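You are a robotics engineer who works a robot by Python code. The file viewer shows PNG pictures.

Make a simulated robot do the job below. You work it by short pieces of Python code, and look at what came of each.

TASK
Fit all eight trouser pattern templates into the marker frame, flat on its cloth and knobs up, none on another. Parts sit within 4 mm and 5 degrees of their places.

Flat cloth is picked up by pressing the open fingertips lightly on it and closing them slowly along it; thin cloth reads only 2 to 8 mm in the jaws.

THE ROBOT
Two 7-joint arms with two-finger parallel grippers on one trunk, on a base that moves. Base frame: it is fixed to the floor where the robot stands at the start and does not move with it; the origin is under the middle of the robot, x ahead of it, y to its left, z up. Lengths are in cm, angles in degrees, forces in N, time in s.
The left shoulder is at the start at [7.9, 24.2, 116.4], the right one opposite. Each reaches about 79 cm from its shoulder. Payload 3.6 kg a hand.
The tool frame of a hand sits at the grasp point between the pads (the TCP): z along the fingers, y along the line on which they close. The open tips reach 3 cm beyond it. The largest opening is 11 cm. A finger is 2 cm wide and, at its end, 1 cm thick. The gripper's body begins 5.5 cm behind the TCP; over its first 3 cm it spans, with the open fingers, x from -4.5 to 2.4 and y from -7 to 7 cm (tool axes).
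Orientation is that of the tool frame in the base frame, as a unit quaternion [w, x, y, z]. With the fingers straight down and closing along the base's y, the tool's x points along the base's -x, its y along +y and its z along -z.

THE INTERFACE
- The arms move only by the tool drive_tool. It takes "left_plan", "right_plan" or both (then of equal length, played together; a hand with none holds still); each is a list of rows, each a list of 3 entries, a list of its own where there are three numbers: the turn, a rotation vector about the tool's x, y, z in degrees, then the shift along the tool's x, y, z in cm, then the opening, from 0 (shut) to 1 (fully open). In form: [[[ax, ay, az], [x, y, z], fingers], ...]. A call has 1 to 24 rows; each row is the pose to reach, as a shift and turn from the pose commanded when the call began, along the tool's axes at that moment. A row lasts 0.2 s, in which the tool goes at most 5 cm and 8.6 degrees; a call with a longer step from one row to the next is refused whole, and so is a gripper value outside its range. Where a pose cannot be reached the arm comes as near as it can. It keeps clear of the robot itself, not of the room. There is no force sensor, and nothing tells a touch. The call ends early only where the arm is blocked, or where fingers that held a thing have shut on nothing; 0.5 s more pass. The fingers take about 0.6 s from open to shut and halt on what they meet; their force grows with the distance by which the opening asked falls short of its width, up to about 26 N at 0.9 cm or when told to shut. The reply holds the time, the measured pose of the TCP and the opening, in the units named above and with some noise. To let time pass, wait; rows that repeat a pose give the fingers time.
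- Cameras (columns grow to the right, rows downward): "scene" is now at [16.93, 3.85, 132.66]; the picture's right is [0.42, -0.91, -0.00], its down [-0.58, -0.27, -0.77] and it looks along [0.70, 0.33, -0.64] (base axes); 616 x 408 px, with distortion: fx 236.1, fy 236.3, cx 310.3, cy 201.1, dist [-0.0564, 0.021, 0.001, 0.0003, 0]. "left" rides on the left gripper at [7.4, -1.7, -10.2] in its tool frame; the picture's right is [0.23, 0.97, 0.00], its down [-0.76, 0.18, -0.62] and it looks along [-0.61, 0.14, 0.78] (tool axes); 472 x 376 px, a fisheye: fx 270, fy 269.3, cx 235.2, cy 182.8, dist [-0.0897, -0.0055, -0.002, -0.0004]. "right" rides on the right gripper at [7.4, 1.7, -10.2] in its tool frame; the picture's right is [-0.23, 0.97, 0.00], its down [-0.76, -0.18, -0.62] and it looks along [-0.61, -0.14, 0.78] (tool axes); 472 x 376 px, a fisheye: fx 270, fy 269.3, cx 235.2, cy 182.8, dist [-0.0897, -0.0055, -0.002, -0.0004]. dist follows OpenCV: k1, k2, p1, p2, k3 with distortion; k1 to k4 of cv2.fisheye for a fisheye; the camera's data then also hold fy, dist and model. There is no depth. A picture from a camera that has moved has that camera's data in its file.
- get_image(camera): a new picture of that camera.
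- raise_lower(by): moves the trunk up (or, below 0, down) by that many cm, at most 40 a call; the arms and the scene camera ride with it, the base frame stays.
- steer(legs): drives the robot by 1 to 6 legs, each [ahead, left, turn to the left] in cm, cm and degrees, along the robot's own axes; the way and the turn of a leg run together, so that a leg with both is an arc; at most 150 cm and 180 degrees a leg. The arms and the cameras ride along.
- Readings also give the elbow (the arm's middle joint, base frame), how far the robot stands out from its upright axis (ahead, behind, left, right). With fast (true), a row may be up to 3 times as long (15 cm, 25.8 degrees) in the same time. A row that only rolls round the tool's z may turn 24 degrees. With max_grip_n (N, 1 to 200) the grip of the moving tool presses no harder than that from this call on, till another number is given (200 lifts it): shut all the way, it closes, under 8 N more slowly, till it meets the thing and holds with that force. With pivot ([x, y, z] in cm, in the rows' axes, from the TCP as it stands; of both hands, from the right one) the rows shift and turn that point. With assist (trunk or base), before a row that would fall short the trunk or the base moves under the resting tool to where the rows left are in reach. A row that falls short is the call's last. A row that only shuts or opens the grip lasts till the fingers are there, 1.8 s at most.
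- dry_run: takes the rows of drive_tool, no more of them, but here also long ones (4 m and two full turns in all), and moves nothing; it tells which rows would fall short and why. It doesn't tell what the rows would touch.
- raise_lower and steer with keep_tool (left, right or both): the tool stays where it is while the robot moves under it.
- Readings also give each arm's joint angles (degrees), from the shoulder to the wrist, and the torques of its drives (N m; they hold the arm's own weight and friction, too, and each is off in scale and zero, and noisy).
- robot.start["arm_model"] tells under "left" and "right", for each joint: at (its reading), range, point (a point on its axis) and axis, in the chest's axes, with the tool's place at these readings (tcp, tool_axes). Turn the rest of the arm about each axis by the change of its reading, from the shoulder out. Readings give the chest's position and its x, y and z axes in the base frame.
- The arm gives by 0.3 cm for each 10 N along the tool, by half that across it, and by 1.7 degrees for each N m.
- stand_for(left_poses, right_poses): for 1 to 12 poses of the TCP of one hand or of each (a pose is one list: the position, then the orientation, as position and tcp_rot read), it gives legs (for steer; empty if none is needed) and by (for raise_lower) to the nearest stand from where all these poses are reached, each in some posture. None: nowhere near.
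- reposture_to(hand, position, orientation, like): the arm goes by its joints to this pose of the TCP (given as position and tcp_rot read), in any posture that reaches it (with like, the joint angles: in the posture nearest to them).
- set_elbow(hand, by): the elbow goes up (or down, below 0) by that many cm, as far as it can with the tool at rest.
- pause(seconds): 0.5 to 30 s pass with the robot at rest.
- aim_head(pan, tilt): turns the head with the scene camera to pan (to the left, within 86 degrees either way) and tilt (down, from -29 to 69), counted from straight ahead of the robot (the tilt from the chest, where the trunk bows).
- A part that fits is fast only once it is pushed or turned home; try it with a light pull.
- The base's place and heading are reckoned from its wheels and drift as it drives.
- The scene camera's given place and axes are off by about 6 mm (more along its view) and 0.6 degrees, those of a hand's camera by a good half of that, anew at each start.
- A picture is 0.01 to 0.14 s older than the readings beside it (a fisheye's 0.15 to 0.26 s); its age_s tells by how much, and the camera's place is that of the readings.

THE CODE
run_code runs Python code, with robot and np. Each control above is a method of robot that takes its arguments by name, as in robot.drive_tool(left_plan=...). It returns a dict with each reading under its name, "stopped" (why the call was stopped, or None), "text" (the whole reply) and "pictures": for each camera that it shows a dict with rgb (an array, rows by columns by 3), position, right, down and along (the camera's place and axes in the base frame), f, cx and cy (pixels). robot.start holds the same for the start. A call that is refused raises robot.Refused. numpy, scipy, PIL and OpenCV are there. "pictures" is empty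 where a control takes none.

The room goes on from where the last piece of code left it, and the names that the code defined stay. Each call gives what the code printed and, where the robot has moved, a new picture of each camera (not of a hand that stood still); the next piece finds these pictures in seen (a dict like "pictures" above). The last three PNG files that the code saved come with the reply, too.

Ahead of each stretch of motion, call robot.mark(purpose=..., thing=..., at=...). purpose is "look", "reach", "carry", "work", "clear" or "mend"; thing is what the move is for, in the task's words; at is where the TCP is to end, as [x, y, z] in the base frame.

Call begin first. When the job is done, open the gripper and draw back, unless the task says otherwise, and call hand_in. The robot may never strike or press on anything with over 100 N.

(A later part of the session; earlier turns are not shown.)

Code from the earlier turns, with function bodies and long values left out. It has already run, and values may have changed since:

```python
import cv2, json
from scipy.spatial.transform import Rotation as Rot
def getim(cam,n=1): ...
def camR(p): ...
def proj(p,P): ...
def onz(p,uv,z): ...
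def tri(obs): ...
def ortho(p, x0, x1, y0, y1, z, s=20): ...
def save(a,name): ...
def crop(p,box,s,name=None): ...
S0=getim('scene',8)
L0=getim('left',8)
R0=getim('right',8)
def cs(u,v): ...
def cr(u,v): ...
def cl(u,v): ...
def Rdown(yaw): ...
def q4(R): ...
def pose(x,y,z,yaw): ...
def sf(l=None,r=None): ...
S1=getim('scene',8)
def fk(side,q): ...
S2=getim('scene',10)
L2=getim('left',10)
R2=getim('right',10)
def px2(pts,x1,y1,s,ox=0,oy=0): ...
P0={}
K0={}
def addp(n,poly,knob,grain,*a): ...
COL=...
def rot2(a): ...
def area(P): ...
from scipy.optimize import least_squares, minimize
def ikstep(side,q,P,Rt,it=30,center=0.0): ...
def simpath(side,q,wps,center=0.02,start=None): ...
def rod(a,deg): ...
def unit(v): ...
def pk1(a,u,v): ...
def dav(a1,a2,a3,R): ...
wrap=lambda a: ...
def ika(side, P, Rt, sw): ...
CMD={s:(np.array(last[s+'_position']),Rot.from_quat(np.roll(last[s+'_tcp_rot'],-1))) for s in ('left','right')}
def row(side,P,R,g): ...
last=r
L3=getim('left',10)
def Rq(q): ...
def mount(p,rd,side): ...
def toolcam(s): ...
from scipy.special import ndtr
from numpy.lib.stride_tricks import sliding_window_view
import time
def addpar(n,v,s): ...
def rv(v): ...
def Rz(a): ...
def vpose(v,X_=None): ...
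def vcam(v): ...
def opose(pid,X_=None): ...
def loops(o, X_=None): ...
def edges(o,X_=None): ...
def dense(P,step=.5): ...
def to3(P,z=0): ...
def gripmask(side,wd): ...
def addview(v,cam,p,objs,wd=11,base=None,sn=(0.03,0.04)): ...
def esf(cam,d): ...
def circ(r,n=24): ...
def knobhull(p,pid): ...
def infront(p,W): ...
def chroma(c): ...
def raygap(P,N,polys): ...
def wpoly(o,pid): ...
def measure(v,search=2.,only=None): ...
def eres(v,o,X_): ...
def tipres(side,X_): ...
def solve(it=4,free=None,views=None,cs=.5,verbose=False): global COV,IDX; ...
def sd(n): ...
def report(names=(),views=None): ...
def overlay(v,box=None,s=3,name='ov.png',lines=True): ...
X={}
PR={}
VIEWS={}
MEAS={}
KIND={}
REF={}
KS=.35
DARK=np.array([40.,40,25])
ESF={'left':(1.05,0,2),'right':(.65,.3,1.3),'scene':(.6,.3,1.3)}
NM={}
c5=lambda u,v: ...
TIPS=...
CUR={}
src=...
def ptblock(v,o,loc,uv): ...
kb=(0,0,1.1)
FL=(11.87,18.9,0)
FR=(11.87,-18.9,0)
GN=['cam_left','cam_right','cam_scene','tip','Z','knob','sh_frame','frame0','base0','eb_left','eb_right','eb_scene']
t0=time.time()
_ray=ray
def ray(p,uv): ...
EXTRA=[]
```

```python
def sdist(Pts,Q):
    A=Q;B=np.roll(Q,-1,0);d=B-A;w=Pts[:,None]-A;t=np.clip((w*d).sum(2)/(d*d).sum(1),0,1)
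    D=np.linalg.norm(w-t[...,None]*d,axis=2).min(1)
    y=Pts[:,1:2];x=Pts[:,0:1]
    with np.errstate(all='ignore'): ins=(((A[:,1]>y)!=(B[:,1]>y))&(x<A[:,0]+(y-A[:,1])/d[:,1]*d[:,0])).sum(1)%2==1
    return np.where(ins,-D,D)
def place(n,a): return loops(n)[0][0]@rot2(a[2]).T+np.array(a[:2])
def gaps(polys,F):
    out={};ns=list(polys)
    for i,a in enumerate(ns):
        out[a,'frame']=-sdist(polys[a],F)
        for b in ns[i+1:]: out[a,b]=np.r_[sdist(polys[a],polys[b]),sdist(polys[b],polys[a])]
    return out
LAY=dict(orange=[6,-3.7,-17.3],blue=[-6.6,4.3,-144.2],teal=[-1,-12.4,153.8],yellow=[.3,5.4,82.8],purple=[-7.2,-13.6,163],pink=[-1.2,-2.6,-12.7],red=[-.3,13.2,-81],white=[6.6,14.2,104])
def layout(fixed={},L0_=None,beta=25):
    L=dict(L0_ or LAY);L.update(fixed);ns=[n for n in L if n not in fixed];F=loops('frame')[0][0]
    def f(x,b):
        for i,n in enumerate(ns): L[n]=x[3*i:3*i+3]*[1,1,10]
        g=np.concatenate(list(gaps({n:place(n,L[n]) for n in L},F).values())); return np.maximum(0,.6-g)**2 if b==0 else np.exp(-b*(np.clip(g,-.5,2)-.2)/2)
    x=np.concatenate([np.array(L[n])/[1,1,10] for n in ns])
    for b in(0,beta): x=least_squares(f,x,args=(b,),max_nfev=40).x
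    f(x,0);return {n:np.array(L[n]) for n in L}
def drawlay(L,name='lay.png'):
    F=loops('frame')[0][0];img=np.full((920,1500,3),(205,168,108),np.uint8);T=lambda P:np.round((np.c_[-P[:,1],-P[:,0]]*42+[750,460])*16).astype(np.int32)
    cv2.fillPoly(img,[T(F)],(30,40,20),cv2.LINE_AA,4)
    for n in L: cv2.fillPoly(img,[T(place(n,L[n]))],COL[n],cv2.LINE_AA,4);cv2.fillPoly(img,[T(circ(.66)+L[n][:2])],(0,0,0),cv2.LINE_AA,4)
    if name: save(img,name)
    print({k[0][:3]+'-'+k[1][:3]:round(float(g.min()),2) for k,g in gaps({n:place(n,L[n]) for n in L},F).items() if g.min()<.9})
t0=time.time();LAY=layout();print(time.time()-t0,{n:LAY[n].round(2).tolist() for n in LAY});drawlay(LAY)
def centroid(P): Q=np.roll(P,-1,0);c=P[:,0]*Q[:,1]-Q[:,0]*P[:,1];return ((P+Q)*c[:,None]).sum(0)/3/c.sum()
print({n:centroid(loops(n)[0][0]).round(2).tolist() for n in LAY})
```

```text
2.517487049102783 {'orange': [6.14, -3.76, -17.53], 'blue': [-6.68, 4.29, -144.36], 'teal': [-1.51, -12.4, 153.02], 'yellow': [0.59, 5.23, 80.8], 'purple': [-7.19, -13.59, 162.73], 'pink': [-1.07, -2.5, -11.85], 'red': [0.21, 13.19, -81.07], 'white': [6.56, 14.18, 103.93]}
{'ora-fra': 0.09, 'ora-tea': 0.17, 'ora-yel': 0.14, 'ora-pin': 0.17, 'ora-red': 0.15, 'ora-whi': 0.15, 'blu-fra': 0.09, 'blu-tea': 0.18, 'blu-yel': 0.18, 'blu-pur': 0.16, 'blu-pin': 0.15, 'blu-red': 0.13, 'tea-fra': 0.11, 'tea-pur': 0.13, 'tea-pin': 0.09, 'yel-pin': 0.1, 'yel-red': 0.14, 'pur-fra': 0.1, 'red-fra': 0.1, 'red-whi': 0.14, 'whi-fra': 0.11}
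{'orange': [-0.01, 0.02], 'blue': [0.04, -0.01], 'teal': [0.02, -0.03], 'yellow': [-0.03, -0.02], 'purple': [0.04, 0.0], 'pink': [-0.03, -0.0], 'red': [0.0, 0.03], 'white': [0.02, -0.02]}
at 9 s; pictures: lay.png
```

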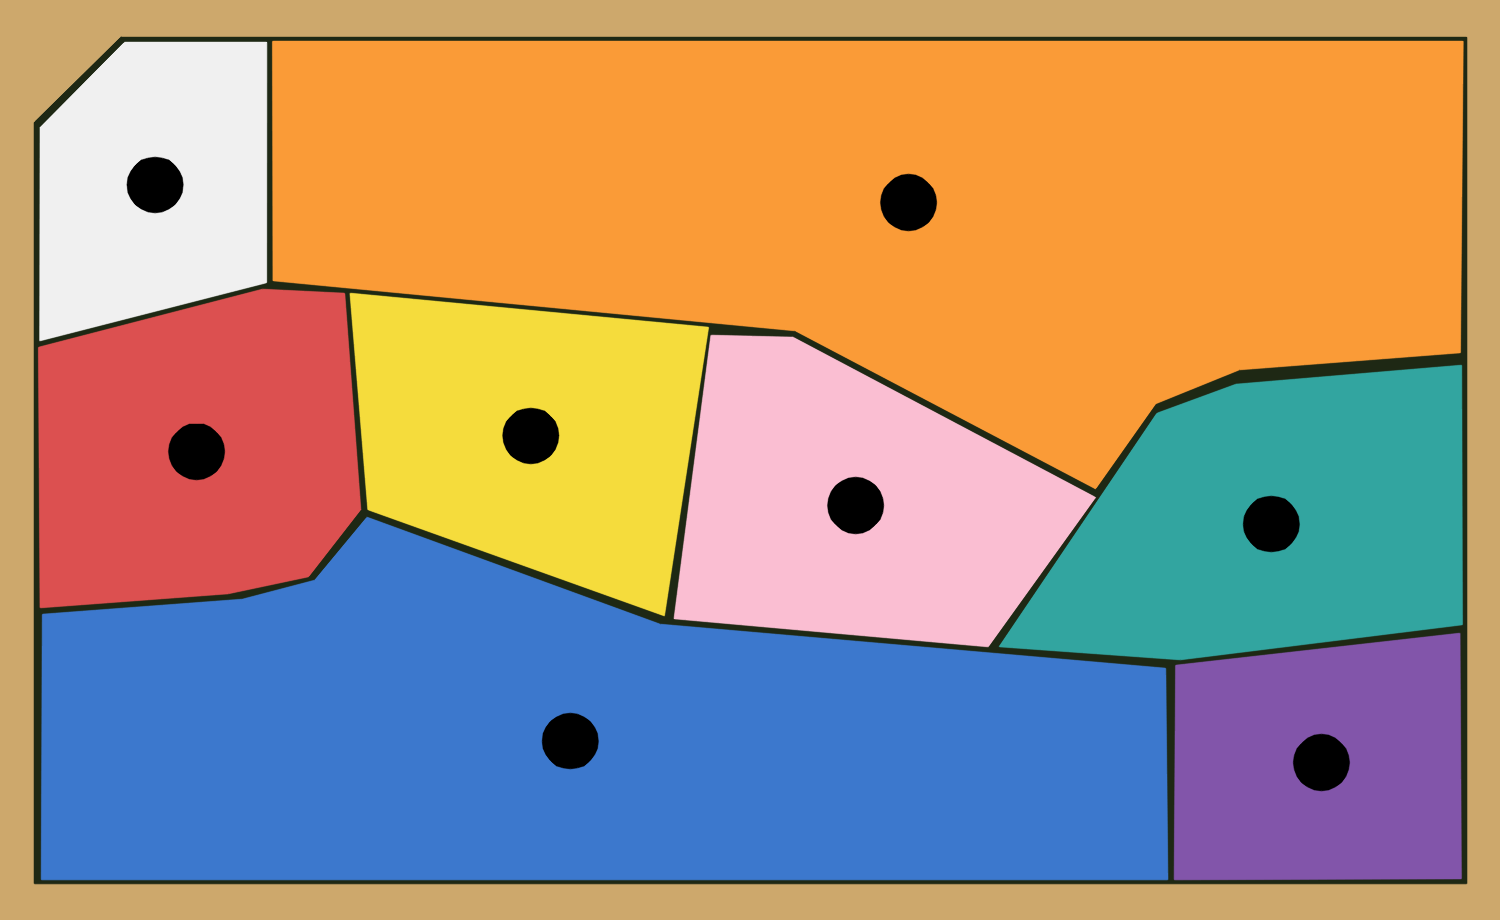

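```python
from scipy.special import comb
GR={'left':1.,'right':1.}
def yawof(R): m=R.as_matrix(); return np.degrees(np.arctan2(-m[1,0],-m[0,0]))
YAW={s:yawof(CMD[s][1]) for s in CMD}
def prof(t,a=.25):
    t=np.clip(t,0,1);v=1/(1-a)
    return np.where(t<a,v*t*t/(2*a),np.where(t>1-a,1-v*(1-t)**2/(2*a),v*(t-a/2)))
def plan(side,to,yaw,n,ctrl=(),g=None,yw=(0,1),gw=(0,.7),tilt=(0,0),a=.25):
    P0_,R0_=CMD[side];cp=np.array([P0_,*ctrl,to],float);k=len(cp)-1;u=np.linspace(0,1,400)
    Bz=sum(comb(k,i)*(u**i*(1-u)**(k-i))[:,None]*cp[i] for i in range(k+1))
    s=np.r_[0,np.cumsum(np.linalg.norm(np.diff(Bz,axis=0),axis=1)+1e-9)];t=np.arange(1,n+1)/n
    P=np.array([np.interp(prof(t,a)*s[-1],s,Bz[:,i]) for i in range(3)]).T
    fy=prof((t-yw[0])/(yw[1]-yw[0]),.15);t0=(R0_*Rdown(YAW[side]).inv()).as_rotvec(degrees=True);t1=np.array([*tilt,0.])
    g=GR[side] if g is None else g;fg=np.clip((t-gw[0])/(gw[1]-gw[0]),0,1)
    return [(P[i],Rot.from_rotvec(t0+(t1-t0)*fy[i],degrees=True)*Rdown(YAW[side]+(yaw-YAW[side])*fy[i]),GR[side]+(g-GR[side])*fg[i],YAW[side]+(yaw-YAW[side])*fy[i]) for i in range(n)]
def go(left=None,right=None,dry=False,**kw):
    global last
    pl={s:p for s,p in(('left',left),('right',right)) if p};n=max(len(p) for p in pl.values())
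    pl={s:p+[p[-1]]*(n-len(p)) for s,p in pl.items()}
    args={s+'_plan':[row(s,*a[:3]) for a in p] for s,p in pl.items()}
    d=robot.dry_run(**args)['text']
    if dry or 'short' in d:
        print('DRY',d)
        for s,p in pl.items(): print(s,np.array([[*a[0],a[3],a[2]] for a in p]).round(1).tolist())
        return False
    r=robot.drive_tool(**args,**kw);last=r
    for s,p in pl.items():
        CMD[s]=(np.array(p[-1][0]),p[-1][1]);GR[s]=p[-1][2];YAW[s]=p[-1][3]
        print(s,'cmd',CMD[s][0].round(2),round(YAW[s],2),'read',r[s+'_position'],round(yawof(Rq(r[s+'_tcp_rot'])),2),'w',r[s+'_gripper_width'],'q',r[s+'_joint angles'],'tq',r[s+'_joint torques'],'elbow',r[s+'_elbow'])
    print('t',r['t'],'stopped',r['stopped'],'chest',r['chest position'],r['robot x, y, heading'],[(k,r[k]) for k in r if k not in robot.start])
    return True
def toolpose(v):
    V=VIEWS[v];s=V['cam'];n=X['vn_'+v];R=rv(n[3:])@V['R']@NM[s][1].T;t=V['t']+n[:3]-R@NM[s][0]
    if V['base']: b=X[V['base']];t=Rz(b[2])@t+[b[0],b[1],0];R=Rz(b[2])@R
    return t,R
def tp(v):
    t,R=toolpose(v);R=Rot.from_matrix(R);y=yawof(R);return np.r_[t,y,(R*Rdown(y).inv()).as_rotvec(degrees=True)[:2]].round(2)
NV=[4];BASE=[None]
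def look(cam,objs=None,n=8,search=4):
    v=cam[0].upper()+str(NV[0]);NV[0]+=1
    addview(v,cam,getim(cam,n),objs or CUR,wd=last.get(cam+'_gripper_width',0),base=BASE[0])
    if search:
        measure(v,search);solve(3,cs=1.5);measure(v,1.5);solve(3)
    return v
robot.mark(purpose="reach",thing="orange leg template",at=[97.7,52.4,87.6])
go(left=plan('left',(97.65,52.37,87.65),17.4,12,ctrl=[(97.65,52.37,95)],g=.32),right=plan('right',(100.7,11.75,97),-35.2,12,ctrl=[(99,13,110)],g=.8))
vl=look('left');vr=look('right');report(GN+['orange0','blue0'],[vl,vr]);print(tp(vl),tp(vr))
save(np.vstack([overlay(vl,name=None),overlay(vr,name=None)]),'ov.png')
```

```text
left cmd [97.65 52.37 87.65] 17.4 read [97.55, 52.44, 87.83] 17.36 w 3.51 q [88.7, 24.4, -87.8, 53.3, 113.9, -99.0, 77.2] tq [23.08, 0.4, 5.27, -0.45, -0.02, -0.05, 0.06] elbow [71.3, 63.92, 110.93]
right cmd [100.7   11.75  97.  ] -35.2 read [100.75, 11.74, 97.05] -35.02 w 8.89 q [104.6, 9.6, -108.6, 35.1, -103.8, 101.0, -152.5] tq [22.04, 1.26, 3.98, -1.25, -0.02, 0.08, -0.01] elbow [73.13, 2.87, 118.26]
t 12.7 stopped None chest [40.21, 29.58, 116.76] [34.28, 29.67, -0.4] [("left joints allow a turn about the tool's z of", [250.0, -100.0]), ("right joints allow a turn about the tool's z of", [330.0, -20.0])]
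L4 ora:176/0.10 [ 0.02 -0.   -0.01 -0.02 -0.    0.06]
R5 blu:200/0.10 pin:61/0.11 [-0.01  0.03 -0.04  0.03  0.01  0.01]
cam_left [-0.11   0.36  -0.318  0.048 -0.203  0.349] +- [0.021 0.04  0.079 0.063 0.045 0.044]
cam_right [-0.343  0.082  0.645 -0.066 -0.042  0.035] +- [0.021 0.038 0.076 0.054 0.048 0.045]
cam_scene [ 0.381  0.613 -1.346  0.174 -0.086 -0.411] +- [0.053 0.059 0.076 0.038 0.047 0.045]
tip [0.051 3.012 0.953] +- [0.026 0.048 0.012]
Z [84.076  0.374  0.925  0.1  ] +- [0.254 0.239 0.239 0.2  ]
knob [0.67  1.764 0.699] +- [0.012 0.027 0.013]
sh_frame [10.066 17.038  2.029  2.056  1.967] +- [0.015 0.016 0.091 0.093 0.014]
frame0 [72.106 30.047 -0.161] +- [0.037 0.026 0.052]
base0 [-0.255  0.399 -0.198] +- [0.057 0.063 0.04 ]
eb_left [ 0.029 -0.456] +- [0.036 0.075]
eb_right [ 0.062 -0.28 ] +- [0.035 0.06 ]
eb_scene [ 0.076 -0.337] +- [0.023 0.041]
orange0 [97.61  52.343  0.146] +- [0.044 0.026 0.687]
blue0 [100.838  11.7     0.709] +- [0.047 0.035 0.731]
[97.59 52.32 87.74 17.43 -0.06  0.12] [100.77  11.83  97.14 -35.06   0.06  -0.1 ]
at 13 s; pictures: scene, right, left, ov.png
```

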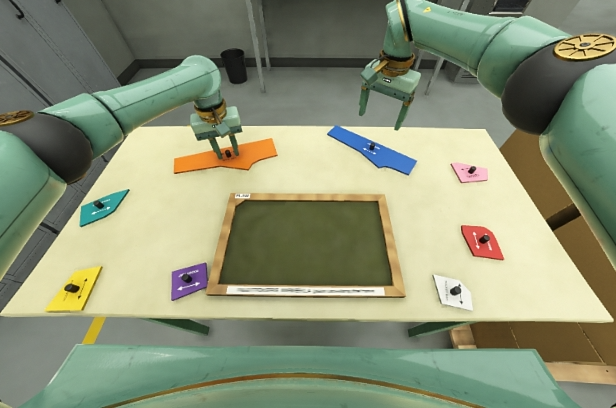

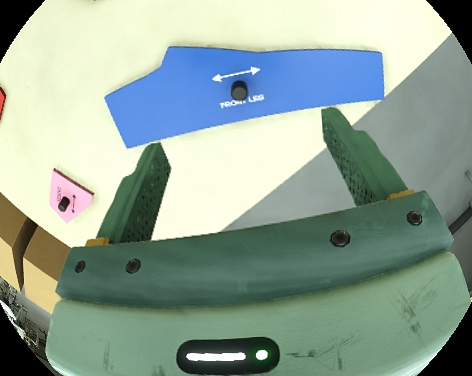

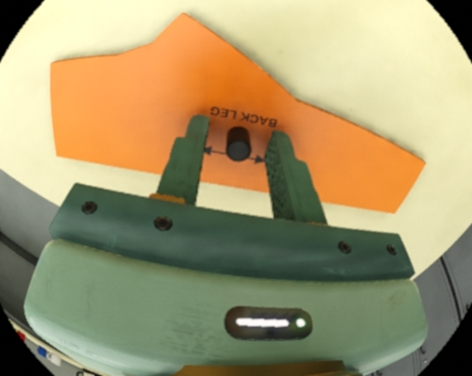

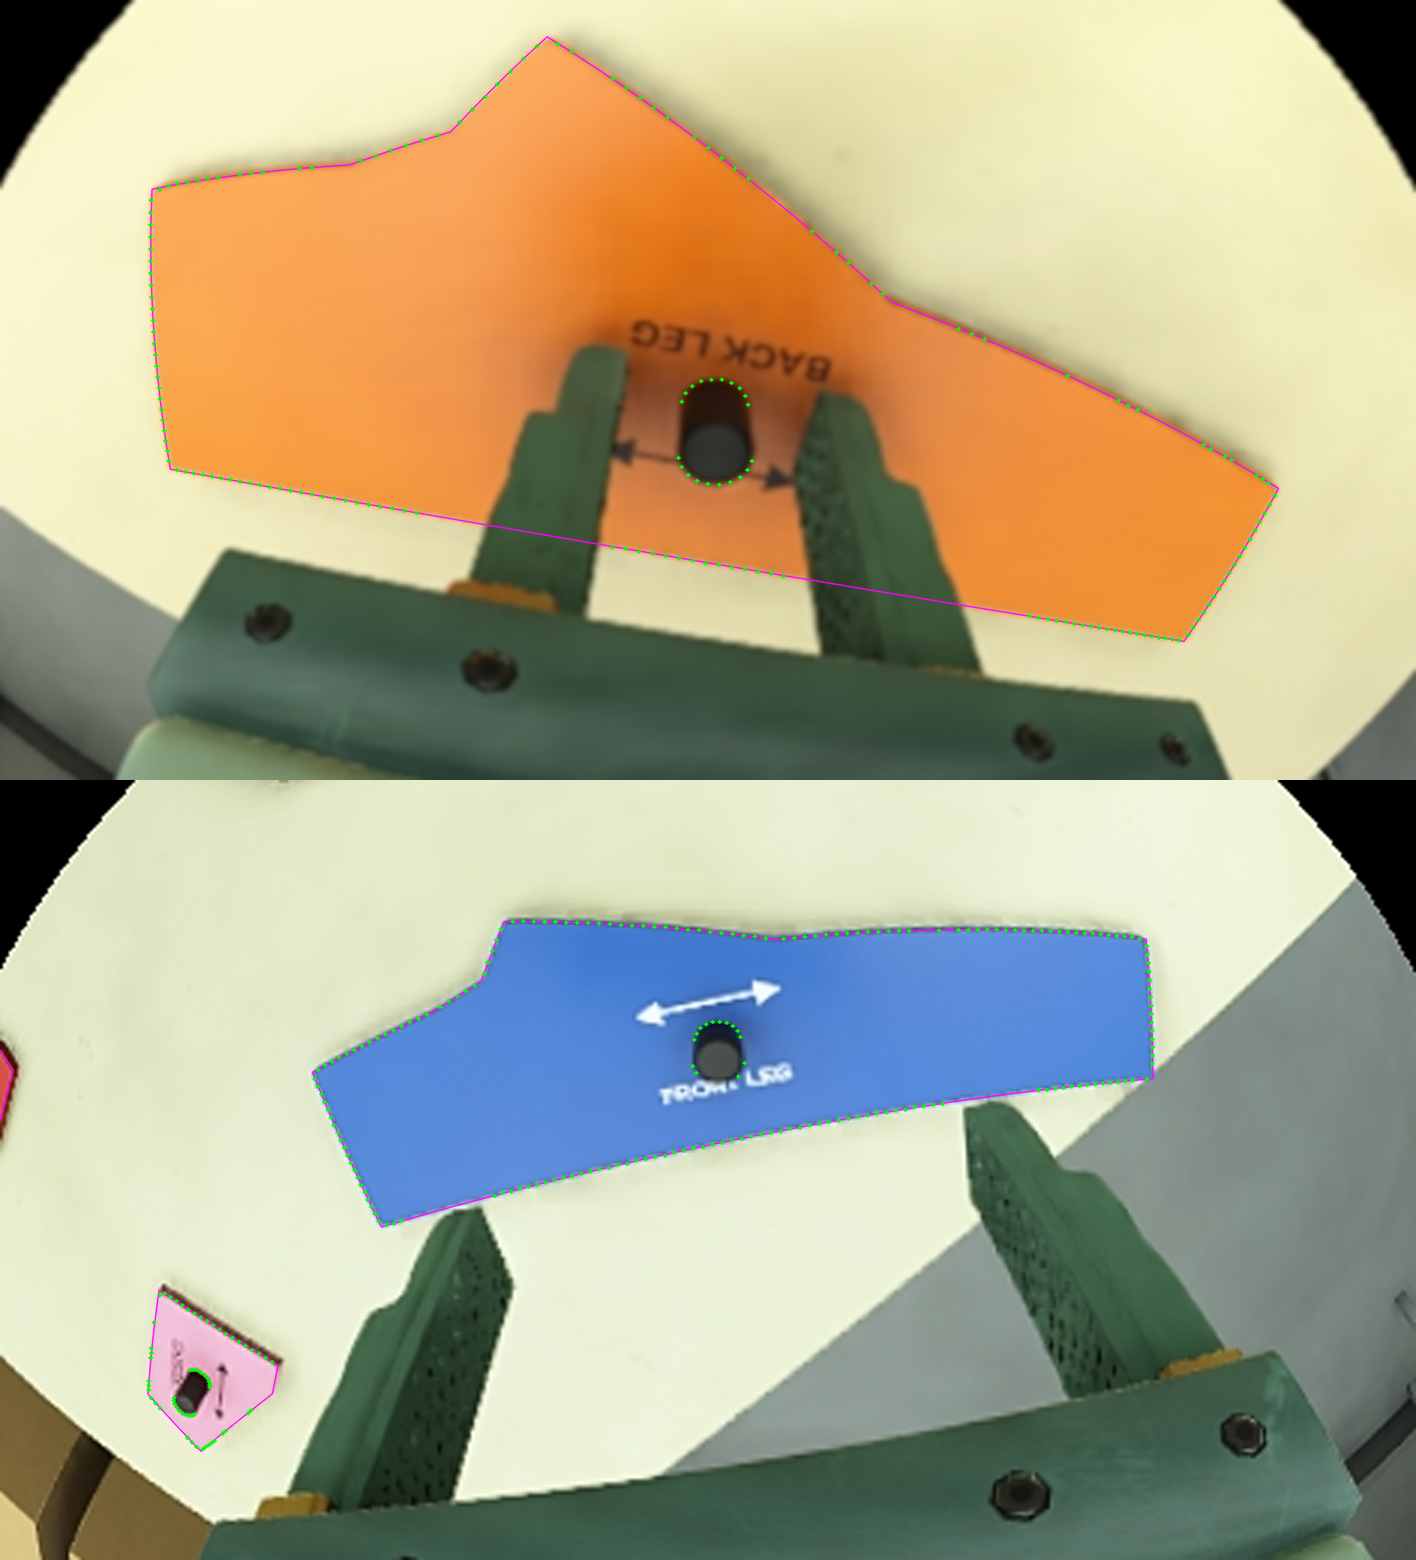

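```python
def sideprof(v,o,i,f0=.2,f1=.8):
    p=vcam(v);t,R=opose(VIEWS[v]['objs'][o]);A,B,N=edges(o);zs=np.arange(1.,-2,-.05)
    q=A[i]+np.linspace(f0,f1,80)[:,None]*(B[i]-A[i]);W=np.array([to3(q,z)@R.T+t for z in zs]);u=proj(p,W).astype(np.float32)
    return zs,cv2.remap(p['rgb'].astype(np.float32),u[...,0],u[...,1],cv2.INTER_CUBIC).mean(1)
def plotprofs(items,name='a.png'):
    img=np.full((300*((len(items)+2)//3),1500,3),255,np.uint8)
    for k,a in enumerate(items):
        zs,pr=sideprof(*a);ox,oy=500*(k%3)+10,300*(k//3)+280
        for z in np.arange(-2,1.01,.25): cv2.line(img,(int(ox+(1-z)*160),oy),(int(ox+(1-z)*160),oy-255),(0,0,0) if abs(z)<.01 else ((140,140,140) if abs(z*2-round(z*2))<.01 else (220,220,220)),1)
        for c in range(3): cv2.polylines(img,[np.c_[ox+(1-zs)*160,oy-pr[:,c]].astype(np.int32)],False,[(255,0,0),(0,160,0),(0,0,255)][c],1,cv2.LINE_AA)
        cv2.putText(img,str(a),(ox,oy+15),0,.5,(0,0,0),1)
    save(img,name)
plotprofs([('R5','pink',4),('L3','blue',7),('L3','teal',2),('S2','frame',0),('S0','frame',0),('S0','frame',7),('R2','frame',0),('R2','frame',1,.1,.6),('L2','frame',8,.5,.9),('S0','orange',6),('S2','orange',6),('R2','blue',6)])
save(np.vstack([crop(VIEWS['L4']['p'],(140,100,340,175),8),crop(VIEWS['R5']['p'],(140,100,340,175),8)]),'b.png')
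```

```text
at 13 s; pictures: a.png, b.png
```

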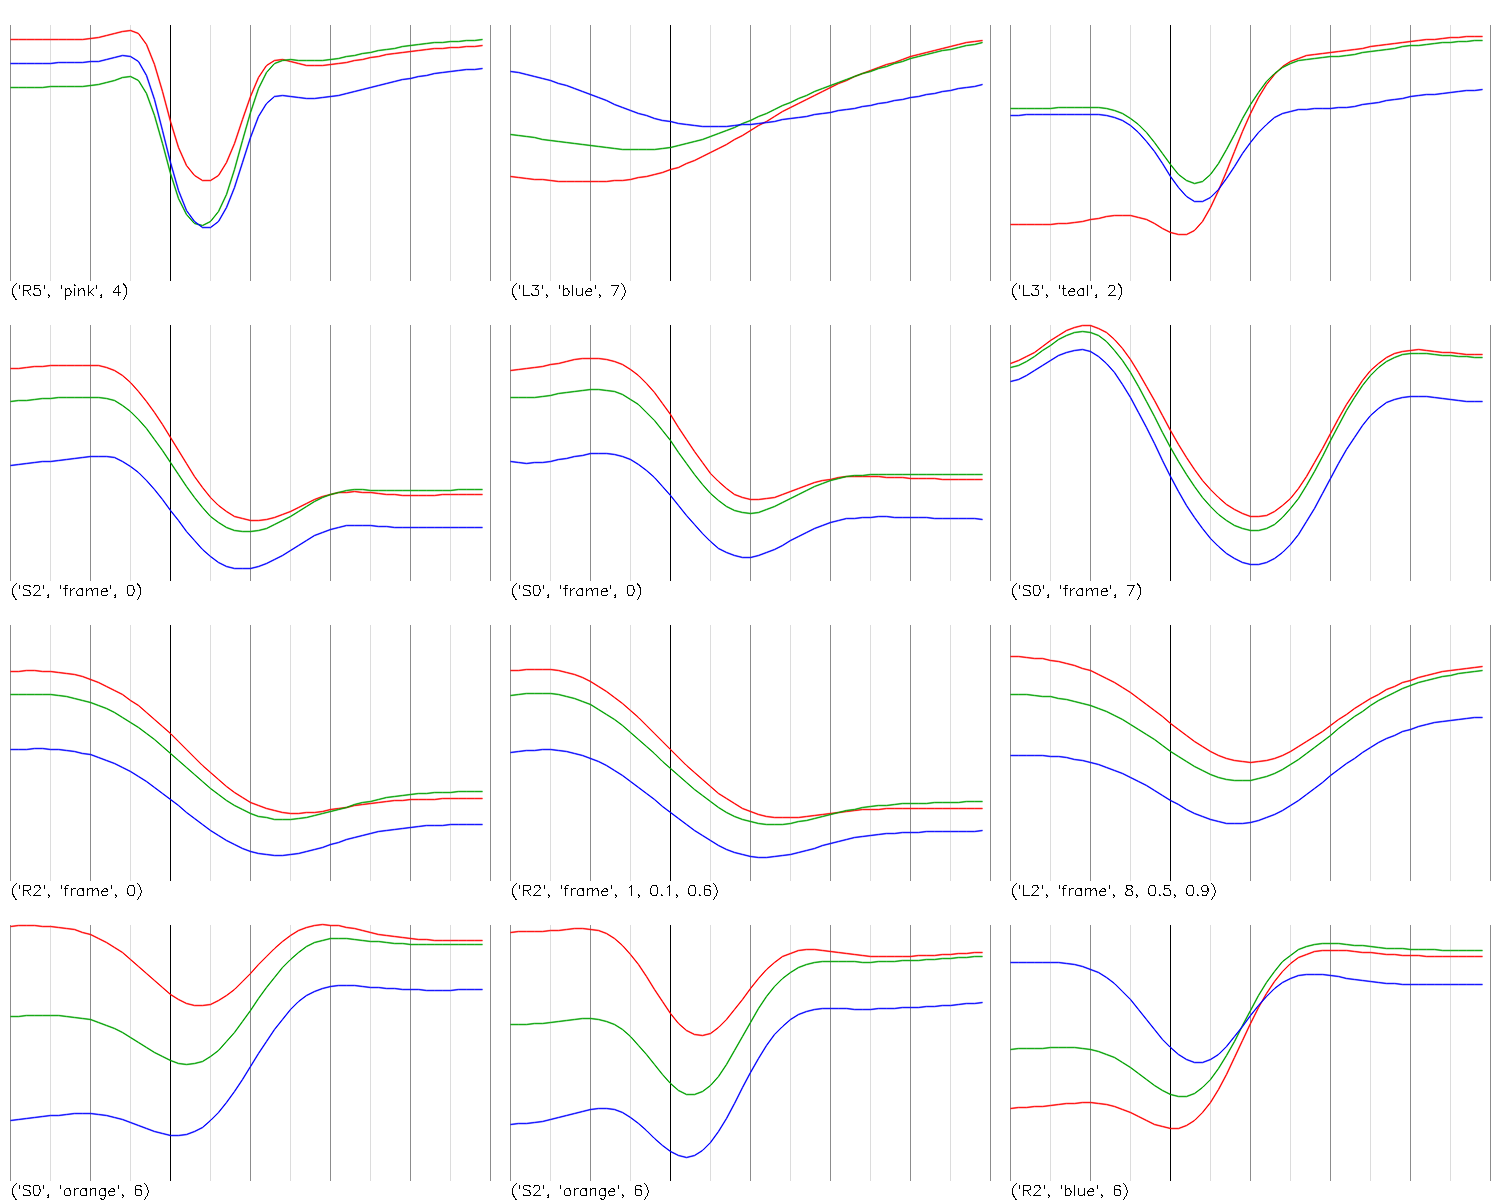

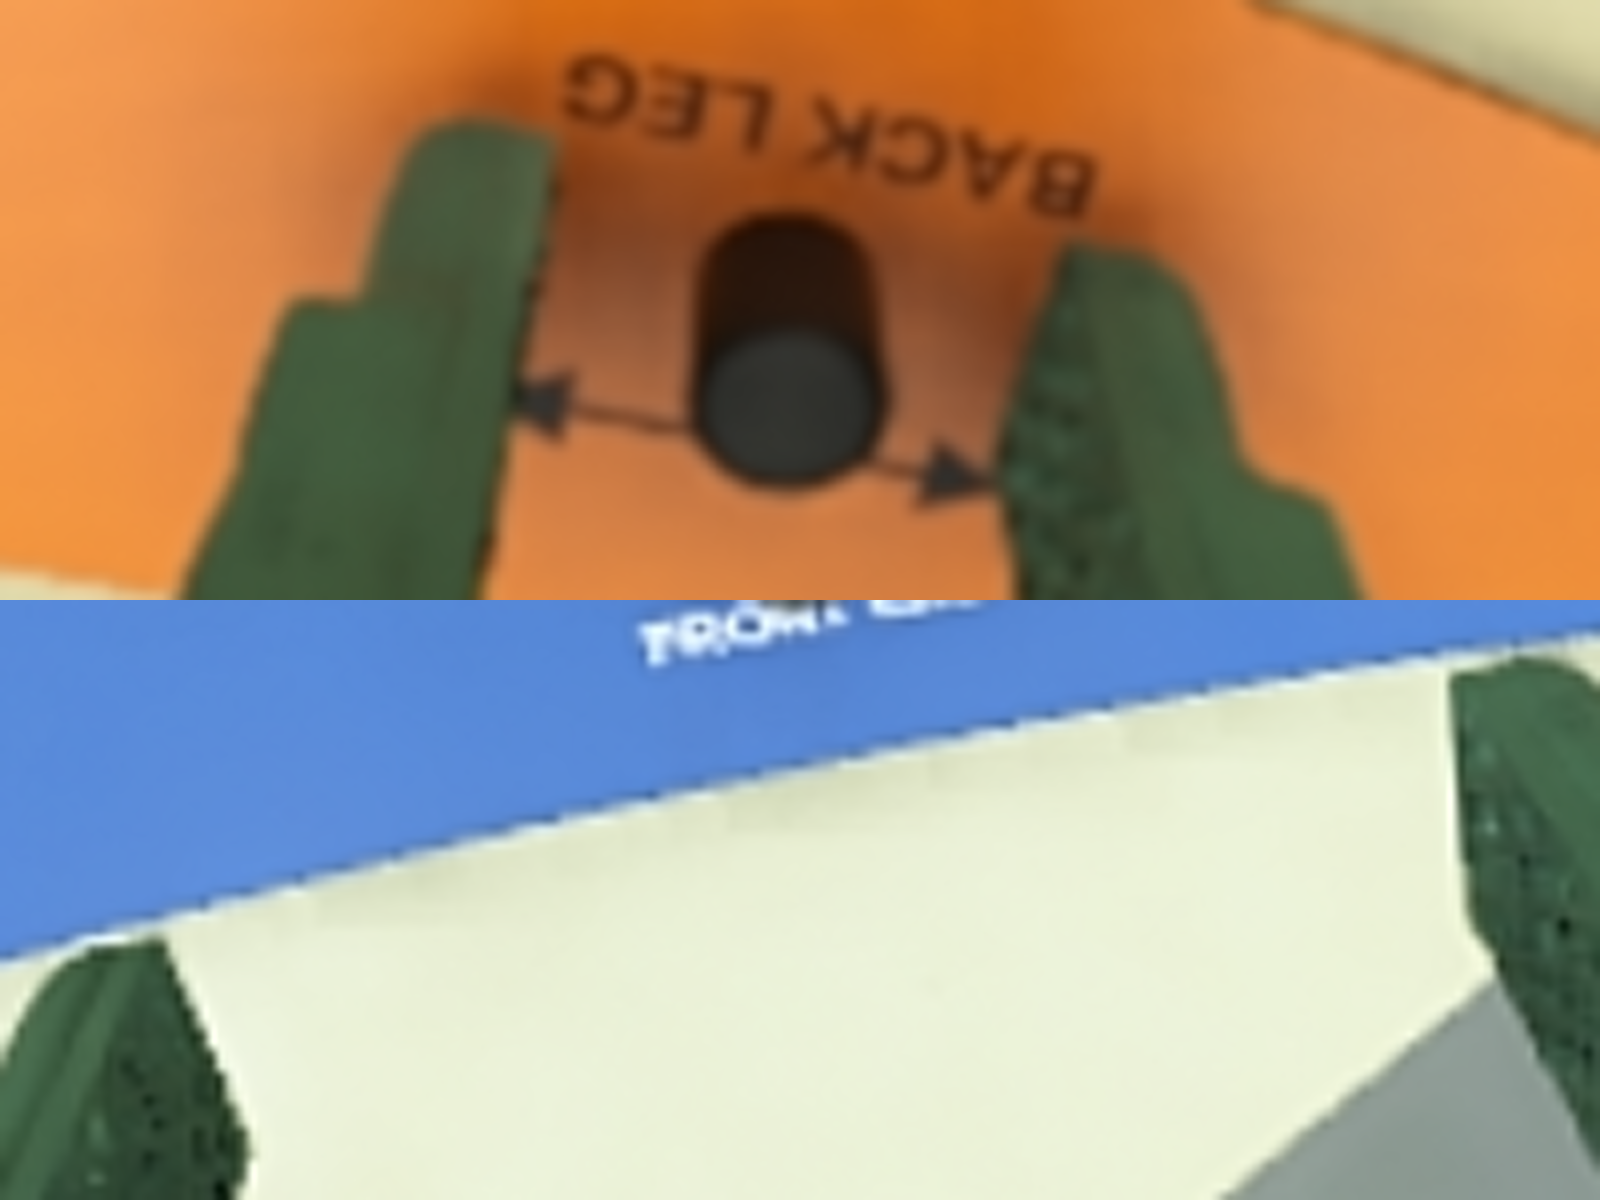

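```python
c8=lambda u,v:[140+(u+.5)/8-.5,100+(v+.5)/8-.5]
TIPS['left']+=[[1,-1.755]+c8(562,137),[1,1.755]+c8(1068,240),[-1,1.755]+c8(996,465)]
TIPS['right']+=[[1,-4.445]+c8(163,335),[-1,-4.445]+c8(251,548),[1,4.445]+c8(1450,77),[-1,4.445]+c8(1467,318)]
PR['Z']=(np.array([84,.47,1.0,.2]),np.array([3,.03,.05,.1]))
solve(2)
for v in VIEWS: measure(v,1.5)
solve(3);report(GN+['orange0','blue0'],[vl,vr])
def shut(side,g=0.): P,R=CMD[side]; return [(P,R,g,YAW[side])]
HN=[0];INH={}
def newheld(o,t,R,sig=(1,1,1,3,3,5)):
    HN[0]+=1;pid='%s_h%d'%(o,HN[0]);y=np.degrees(np.arctan2(R[1,0],R[0,0]));tl=Rot.from_matrix(R@Rz(-y)).as_rotvec(degrees=True)
    addpar(pid,[*t,tl[0],tl[1],y],sig);KIND[pid]='held';CUR[o]=pid;return pid
def inhand(v,o):
    t,R=toolpose(v);to,Ro=opose(VIEWS[v]['objs'][o]);return R.T@(to-t),R.T@Ro
def lookheld(side,o,first=False,objs=None,search=4):
    v=look(side,objs,search=0)
    if first: t,R=opose(CUR[o]);pid=newheld(o,t,R,(1,1,.03,.2,.2,5))
    else:
        t,R=toolpose(v);pid=newheld(o,t+R@INH[o][0],R@INH[o][1],(.3,.3,.1,1,1,5))
    VIEWS[v]['objs'][o]=pid
    measure(v,search);solve(3,free=['vn_'+v,pid],views=[v],cs=1.5);measure(v,1.5);solve(3)
    INH[o]=inhand(v,o);report([pid],[v]);print('tool',tp(v),'in hand',INH[o][0].round(2),(Rot.from_matrix(Rdown(0).as_matrix()@INH[o][1])).as_euler('ZYX',degrees=True).round(2))
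    return v
robot.mark(purpose="reach",thing="orange leg template",at=[97.7,52.4,87.6])
go(left=shut('left'))
vl=lookheld('left','orange',True);overlay(vl)
```

```text
L4 ora:142/0.08 [ 0.02  0.01  0.   -0.01 -0.01  0.04]
R5 blu:200/0.10 pin:58/0.10 [-0.01  0.02 -0.04  0.03  0.01  0.01]
cam_left [-0.131  0.356 -0.363  0.05  -0.178  0.352] +- [0.017 0.038 0.069 0.063 0.044 0.042]
cam_right [-0.346  0.088  0.594 -0.071 -0.038  0.017] +- [0.017 0.035 0.065 0.053 0.047 0.043]
cam_scene [ 0.386  0.589 -1.39   0.161 -0.096 -0.423] +- [0.051 0.058 0.068 0.038 0.046 0.044]
tip [0.073 3.014 0.96 ] +- [0.018 0.048 0.009]
Z [84.054  0.469  1.002  0.2  ] +- [0.081 0.026 0.028 0.1  ]
knob [0.672 1.739 0.699] +- [0.011 0.027 0.013]
sh_frame [10.04  17.018  2.024  2.041  1.991] +- [0.015 0.015 0.09  0.091 0.014]
frame0 [72.088 30.041 -0.145] +- [0.032 0.025 0.05 ]
base0 [-0.236  0.393 -0.199] +- [0.057 0.062 0.04 ]
eb_left [-0.047 -0.432] +- [0.036 0.076]
eb_right [ 0.001 -0.252] +- [0.035 0.06 ]
eb_scene [ 0.018 -0.312] +- [0.023 0.04 ]
orange0 [97.585 52.322  0.219] +- [0.039 0.024 0.691]
blue0 [100.819  11.708   0.743] +- [0.043 0.033 0.731]
left cmd [97.65 52.37 87.65] 17.4 read [97.51, 52.45, 87.85] 17.36 w 1.33 q [88.7, 24.5, -87.9, 53.5, 113.9, -99.0, 77.3] tq [23.06, 0.41, 5.38, -0.22, -0.06, 0.03, 0.07] elbow [71.16, 63.86, 111.29]
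t 13.3 stopped None chest [40.21, 29.58, 116.76] [34.28, 29.67, -0.4] [("left joints allow a turn about the tool's z of", [250.0, -100.0])]
L6 ora:132/0.08 [ 0.  0.  0.  0. -0.  0.]
orange_h1 [97.576 52.294 84.522 -0.012  0.04   0.124] +- [0.042 0.04  0.028 0.094 0.146 0.687]
tool [97.54 52.32 87.77 17.37 -0.04  0.16] in hand [-0.03 -0.04  3.25] [-17.25  -0.12   0.03]
at 13 s; pictures: scene, left, ov.png
```

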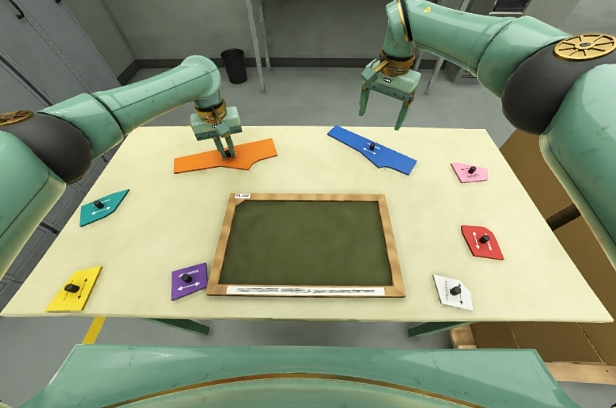

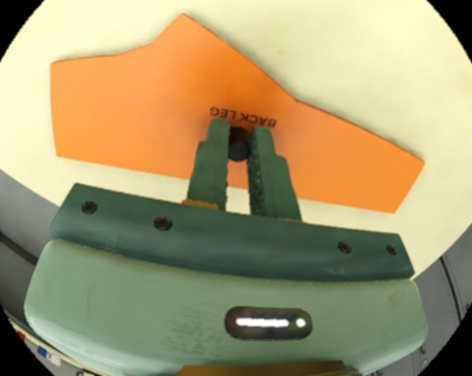

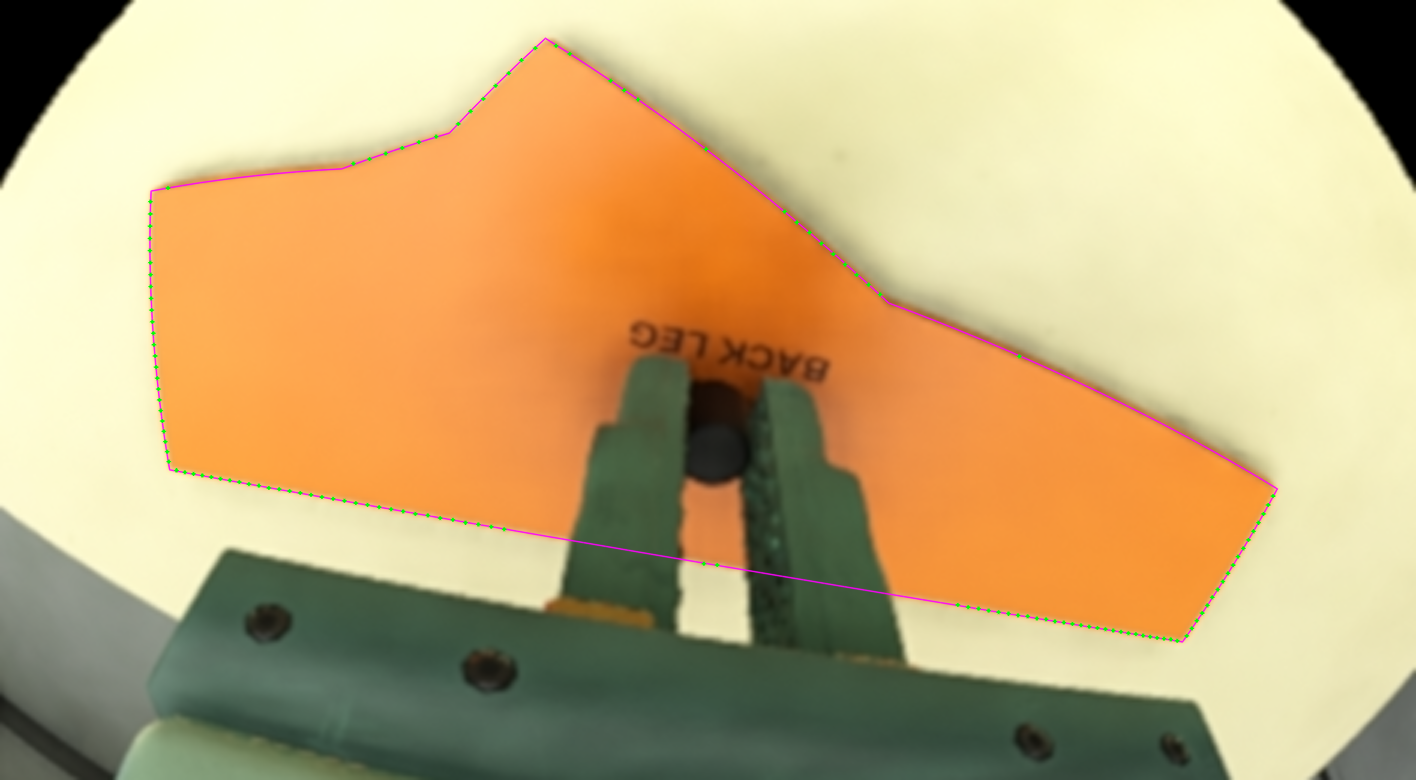

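```python
def flatprof(v,o,i,f0=.2,f1=.8):
    p=vcam(v);t,R=opose(VIEWS[v]['objs'][o]);A,B,N=edges(o);ds=np.arange(-.6,.9,.01)
    q=A[i]+np.linspace(f0,f1,80)[:,None]*(B[i]-A[i]);W=np.array([to3(q+d*N[i])@R.T+t for d in ds]);u=proj(p,W).astype(np.float32)
    c=R.T@(p['position']-t);w=((c[:2]-q.mean(0))@N[i])*X['Z'][1]/(c[2]+X['Z'][1])
    return ds,cv2.remap(p['rgb'].astype(np.float32),u[...,0],u[...,1],cv2.INTER_CUBIC).mean(1),w
def plotflat(items,name='a.png'):
    img=np.full((300*((len(items)+2)//3),1500,3),255,np.uint8)
    for k,a in enumerate(items):
        ds,pr,w=flatprof(*a);ox,oy=500*(k%3)+10,300*(k//3)+280;fx=lambda d:ox+(d+.6)*320
        for z in np.arange(-.6,.91,.1): cv2.line(img,(int(fx(z)),oy),(int(fx(z)),oy-255),(0,0,0) if abs(z)<.01 else (210,210,210),1)
        if w>0: cv2.line(img,(int(fx(w)),oy),(int(fx(w)),oy-255),(255,0,255),1)
        for c in range(3): cv2.polylines(img,[np.c_[fx(ds),oy-pr[:,c]].astype(np.int32)],False,[(255,0,0),(0,160,0),(0,0,255)][c],1,cv2.LINE_AA)
        cv2.putText(img,str(a),(ox,oy+15),0,.5,(0,0,0),1)
    save(img,name)
src=src.replace("for k in ((.2,.3,.4,.5,.6) if ww>2*sig else (KS,))]","for k in ((.2,.3,.4,.5,.6,.7) if ww>.8*sig else (.35,.5,.65))]");exec(src)
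for k in range(2):
    for v in VIEWS: measure(v,1.5)
    solve(3)
report(GN)
plotflat([('L6','orange',6),('L6','orange',5),('L6','orange',2),('L6','orange',1),('L6','orange',0,.05,.3),('L6','orange',7),('R5','blue',6),('R5','blue',0),('R5','blue',1)])
```

```text
S2 ora:101/0.12 blu:85/0.11 tea:40/0.18 yel:52/0.07 pur:57/0.14 pin:42/0.08 red:47/0.13 whi:48/0.14 fra:288/0.12 [ 0.    0.02 -0.    0.02 -0.01 -0.01]
R2 ora:69/0.12 blu:95/0.14 tea:15/0.13 pin:42/0.16 red:57/0.13 whi:61/0.15 fra:349/0.15 [ 0.05 -0.03  0.01 -0.06 -0.03 -0.02]
L2 ora:52/0.14 blu:44/0.30 tea:61/0.26 yel:24/0.07 pur:5/0.30 fra:178/0.15 [ 0.   -0.01  0.03 -0.01 -0.02 -0.01]
L3 ora:235/0.15 blu:23/0.14 tea:73/0.18 [-0.05 -0.01 -0.02 -0.01  0.05 -0.05]
L0 pur:56/0.27 pin:8/0.09 red:29/0.30 whi:38/0.41 fra:38/0.29 [ 0.01 -0.   -0.    0.02 -0.   -0.01]
R0 ora:9/0.13 pur:19/0.13 red:52/0.16 whi:55/0.16 fra:96/0.13 [-0.01  0.02  0.02  0.05 -0.01  0.01]
S1 ora:60/0.17 blu:31/0.18 tea:23/0.12 yel:29/0.12 pur:25/0.16 pin:32/0.10 red:41/0.17 whi:40/0.12 fra:181/0.12 [-0.02 -0.01  0.02  0.01 -0.   -0.  ]
S0 ora:60/0.13 blu:46/0.18 tea:21/0.18 yel:23/0.17 pur:23/0.18 pin:38/0.18 red:42/0.16 whi:39/0.13 fra:185/0.12 [ 0.02 -0.   -0.01 -0.04 -0.    0.01]
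L4 ora:214/0.13 [ 0.01  0.01  0.01 -0.01 -0.01  0.07]
R5 blu:200/0.14 pin:62/0.11 [-0.01  0.01 -0.05  0.03  0.01  0.  ]
L6 ora:197/0.03 [ 0.  0.  0.  0. -0.  0.]
cam_left [-0.14   0.354 -0.373  0.019 -0.146  0.344] +- [0.017 0.03  0.039 0.062 0.043 0.042]
cam_right [-0.348  0.095  0.587 -0.062 -0.033  0.027] +- [0.017 0.029 0.041 0.053 0.047 0.043]
cam_scene [ 0.381  0.595 -1.401  0.169 -0.098 -0.418] +- [0.051 0.051 0.05  0.038 0.045 0.044]
tip [0.074 3.006 0.96 ] +- [0.015 0.041 0.009]
Z [84.053  0.472  0.996  0.2  ] +- [0.051 0.026 0.028 0.1  ]
knob [0.675 1.735 0.698] +- [0.011 0.026 0.013]
sh_frame [10.045 17.027  2.021  2.029  1.991] +- [0.014 0.015 0.09  0.09  0.014]
frame0 [72.085 30.051 -0.152] +- [0.03  0.025 0.049]
base0 [-0.257  0.38  -0.197] +- [0.054 0.061 0.039]
eb_left [-0.003 -0.433] +- [0.035 0.075]
eb_right [ 0.012 -0.256] +- [0.034 0.059]
eb_scene [ 0.023 -0.309] +- [0.023 0.04 ]
at 13 s; pictures: a.png
```

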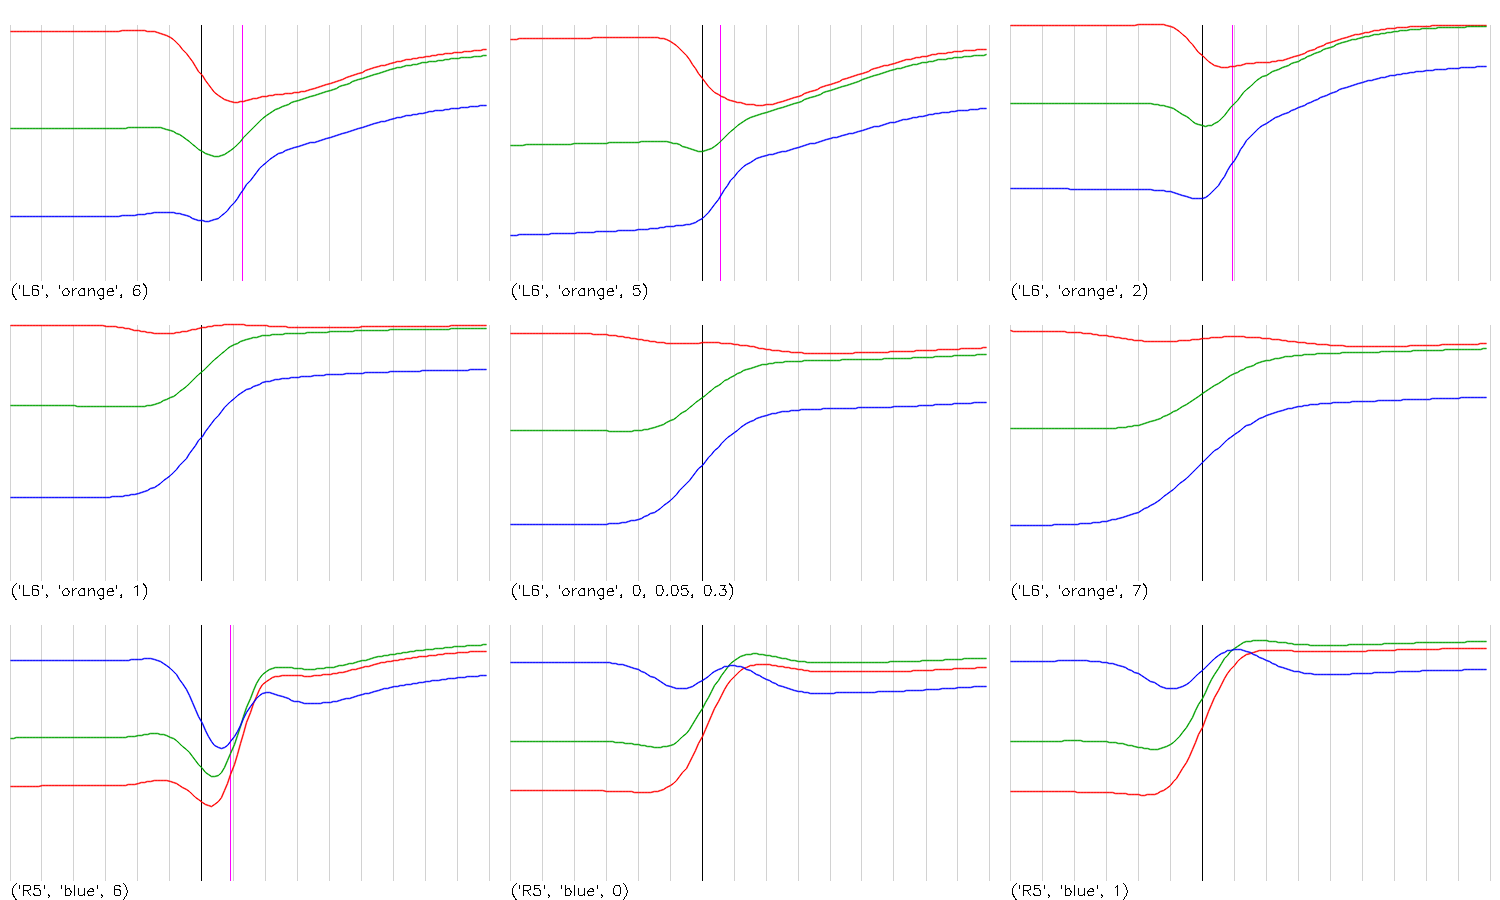

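```python
def wtarget(a,dz=0):
    tf,Rf=opose(CUR['frame']);Z=X['Z'];t=tf+Rf@np.array([a[0],a[1],0]);t[2]=Z[0]+Z[3]+Z[1]+dz;return t,Rf@Rz(a[2])
def inframe(pid):
    tf,Rf=opose(CUR['frame']);t,R=opose(pid);q=Rf.T@(t-tf);R=Rf.T@R;return np.array([q[0],q[1],np.degrees(np.arctan2(R[1,0],R[0,0]))])
def tooltarget(side,o,a,dz,near,v=None):
    t,R=wtarget(a,dz);Rt=R@INH[o][1].T;P=t-Rt@INH[o][0];Rt=Rot.from_matrix(Rt)
    if v: tm,Rm=toolpose(v);P=P+CMD[side][0]-tm;Rt=Rt*Rot.from_matrix(Rm).inv()*CMD[side][1]
    y=yawof(Rt);y=near+wrap(y-near);return P,float(y),(Rt*Rdown(y).inv()).as_rotvec(degrees=True)[:2]
INH['orange']=inhand('L6','orange');LAY=layout();drawlay(LAY,None)
P,y,tl=tooltarget('left','orange',LAY['orange']+[-.45,.45,0],.35,0);print(P,y,tl)
c=CMD['left'][0];kb_=opose('blue0')[0]
robot.mark(purpose="carry",thing="orange leg template",at=P.round(1).tolist())
go(left=plan('left',P,y,17,ctrl=[c+[0,0,6],c*.8+P*.2+[0,0,5],P+[0,0,4],P+[0,0,6]]),right=plan('right',kb_+[0,-.03,3.2],-35.2,12,g=.3))
vl=lookheld('left','orange');vr=look('right');report(GN+['blue0'],[vl,vr]);print(tp(vr),inframe(CUR['orange']),LAY['orange'])
save(np.vstack([overlay(vl,name=None),overlay(vr,name=None)]),'ov.png')
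```

```text
{'ora-fra': 0.09, 'ora-tea': 0.17, 'ora-yel': 0.12, 'ora-pin': 0.17, 'ora-red': 0.18, 'ora-whi': 0.14, 'blu-fra': 0.1, 'blu-tea': 0.22, 'blu-yel': 0.21, 'blu-pur': 0.16, 'blu-pin': 0.15, 'blu-red': 0.16, 'tea-fra': 0.13, 'tea-pur': 0.15, 'tea-pin': 0.13, 'yel-pin': 0.14, 'yel-red': 0.16, 'pur-fra': 0.13, 'red-fra': 0.12, 'red-whi': 0.15, 'whi-fra': 0.12}
[77.68772725 26.75864699 88.32744099] -0.4770037681300323 [-0.00028523  0.11888137]
left cmd [77.69 26.76 88.33] -0.48 read [79.07, 28.69, 92.13] 2.75 w 0.0 q [97.3, 11.1, -97.2, 95.4, 117.4, -99.6, 118.1] tq [19.13, -0.41, 6.45, -0.9, 0.02, -0.08, 0.07] elbow [73.33, 56.72, 114.97]
right cmd [100.82  11.67  87.72] -35.2 read [100.82, 11.79, 87.69] -35.06 w 3.31 q [93.7, 4.7, -107.7, 24.0, -103.1, 92.4, -153.9] tq [22.43, 0.97, 2.94, -0.41, -0.02, 0.0, -0.02] elbow [72.81, 5.42, 112.51]
t 16.3 stopped stopped in row 14 (left hand): the held thing left the tool; the commanded pose is now the measured one chest [40.19, 29.55, 116.78] [34.28, 29.66, -0.4] [("left joints allow a turn about the tool's z of", [320.0, -100.0]), ("right joints allow a turn about the tool's z of", [330.0, -20.0]), ('stopped in row 14 (left hand)', 'the held thing left the tool; the commanded pose is now the measured one')]
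L7 ora:71/0.11 blu:46/0.78 fra:129/0.35 [ 0.09  0.16  0.03  0.06 -0.11  0.09]
orange_h2 [ 79.631  28.571  88.952   0.474   0.083 -11.707] +- [0.081 0.156 0.091 0.311 0.827 0.7  ]
tool [78.95 28.83 92.19  2.89  0.22 -0.45] in hand [-0.64 -0.31  3.25] [-14.6    0.57   0.14]
L7 ora:71/0.11 blu:46/0.69 fra:129/0.34 [ 0.1   0.18  0.03  0.07 -0.12  0.1 ]
R8 blu:194/0.12 pin:57/0.12 [ 0.04 -0.11 -0.04 -0.06  0.02 -0.  ]
cam_left [-0.125  0.369 -0.306 -0.006 -0.135  0.342] +- [0.016 0.028 0.038 0.055 0.039 0.04 ]
cam_right [-0.358  0.154  0.659  0.072 -0.039  0.035] +- [0.016 0.028 0.039 0.048 0.044 0.04 ]
cam_scene [ 0.435  0.588 -1.385  0.128 -0.125 -0.391] +- [0.049 0.05  0.049 0.038 0.044 0.041]
tip [0.042 2.948 0.952] +- [0.015 0.04  0.009]
Z [83.962  0.47   1.001  0.2  ] +- [0.048 0.026 0.028 0.1  ]
knob [0.677 1.763 0.693] +- [0.009 0.023 0.011]
sh_frame [10.036 17.04   2.     2.009  2.025] +- [0.014 0.013 0.088 0.089 0.013]
frame0 [72.072 30.019 -0.185] +- [0.028 0.022 0.046]
base0 [-0.327  0.318 -0.183] +- [0.05  0.058 0.038]
eb_left [ 0.004 -0.458] +- [0.033 0.067]
eb_right [-0.057 -0.27 ] +- [0.032 0.056]
eb_scene [-0.015 -0.326] +- [0.022 0.036]
blue0 [100.795  11.686   0.686] +- [0.031 0.025 0.725]
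[100.77  11.82  87.85 -35.14   0.1    0.05] [  7.58044436  -1.40731293 -11.50846822] [  6.0977487   -3.76566501 -17.62920497]
at 16 s; pictures: scene, right, left, ov.png
```

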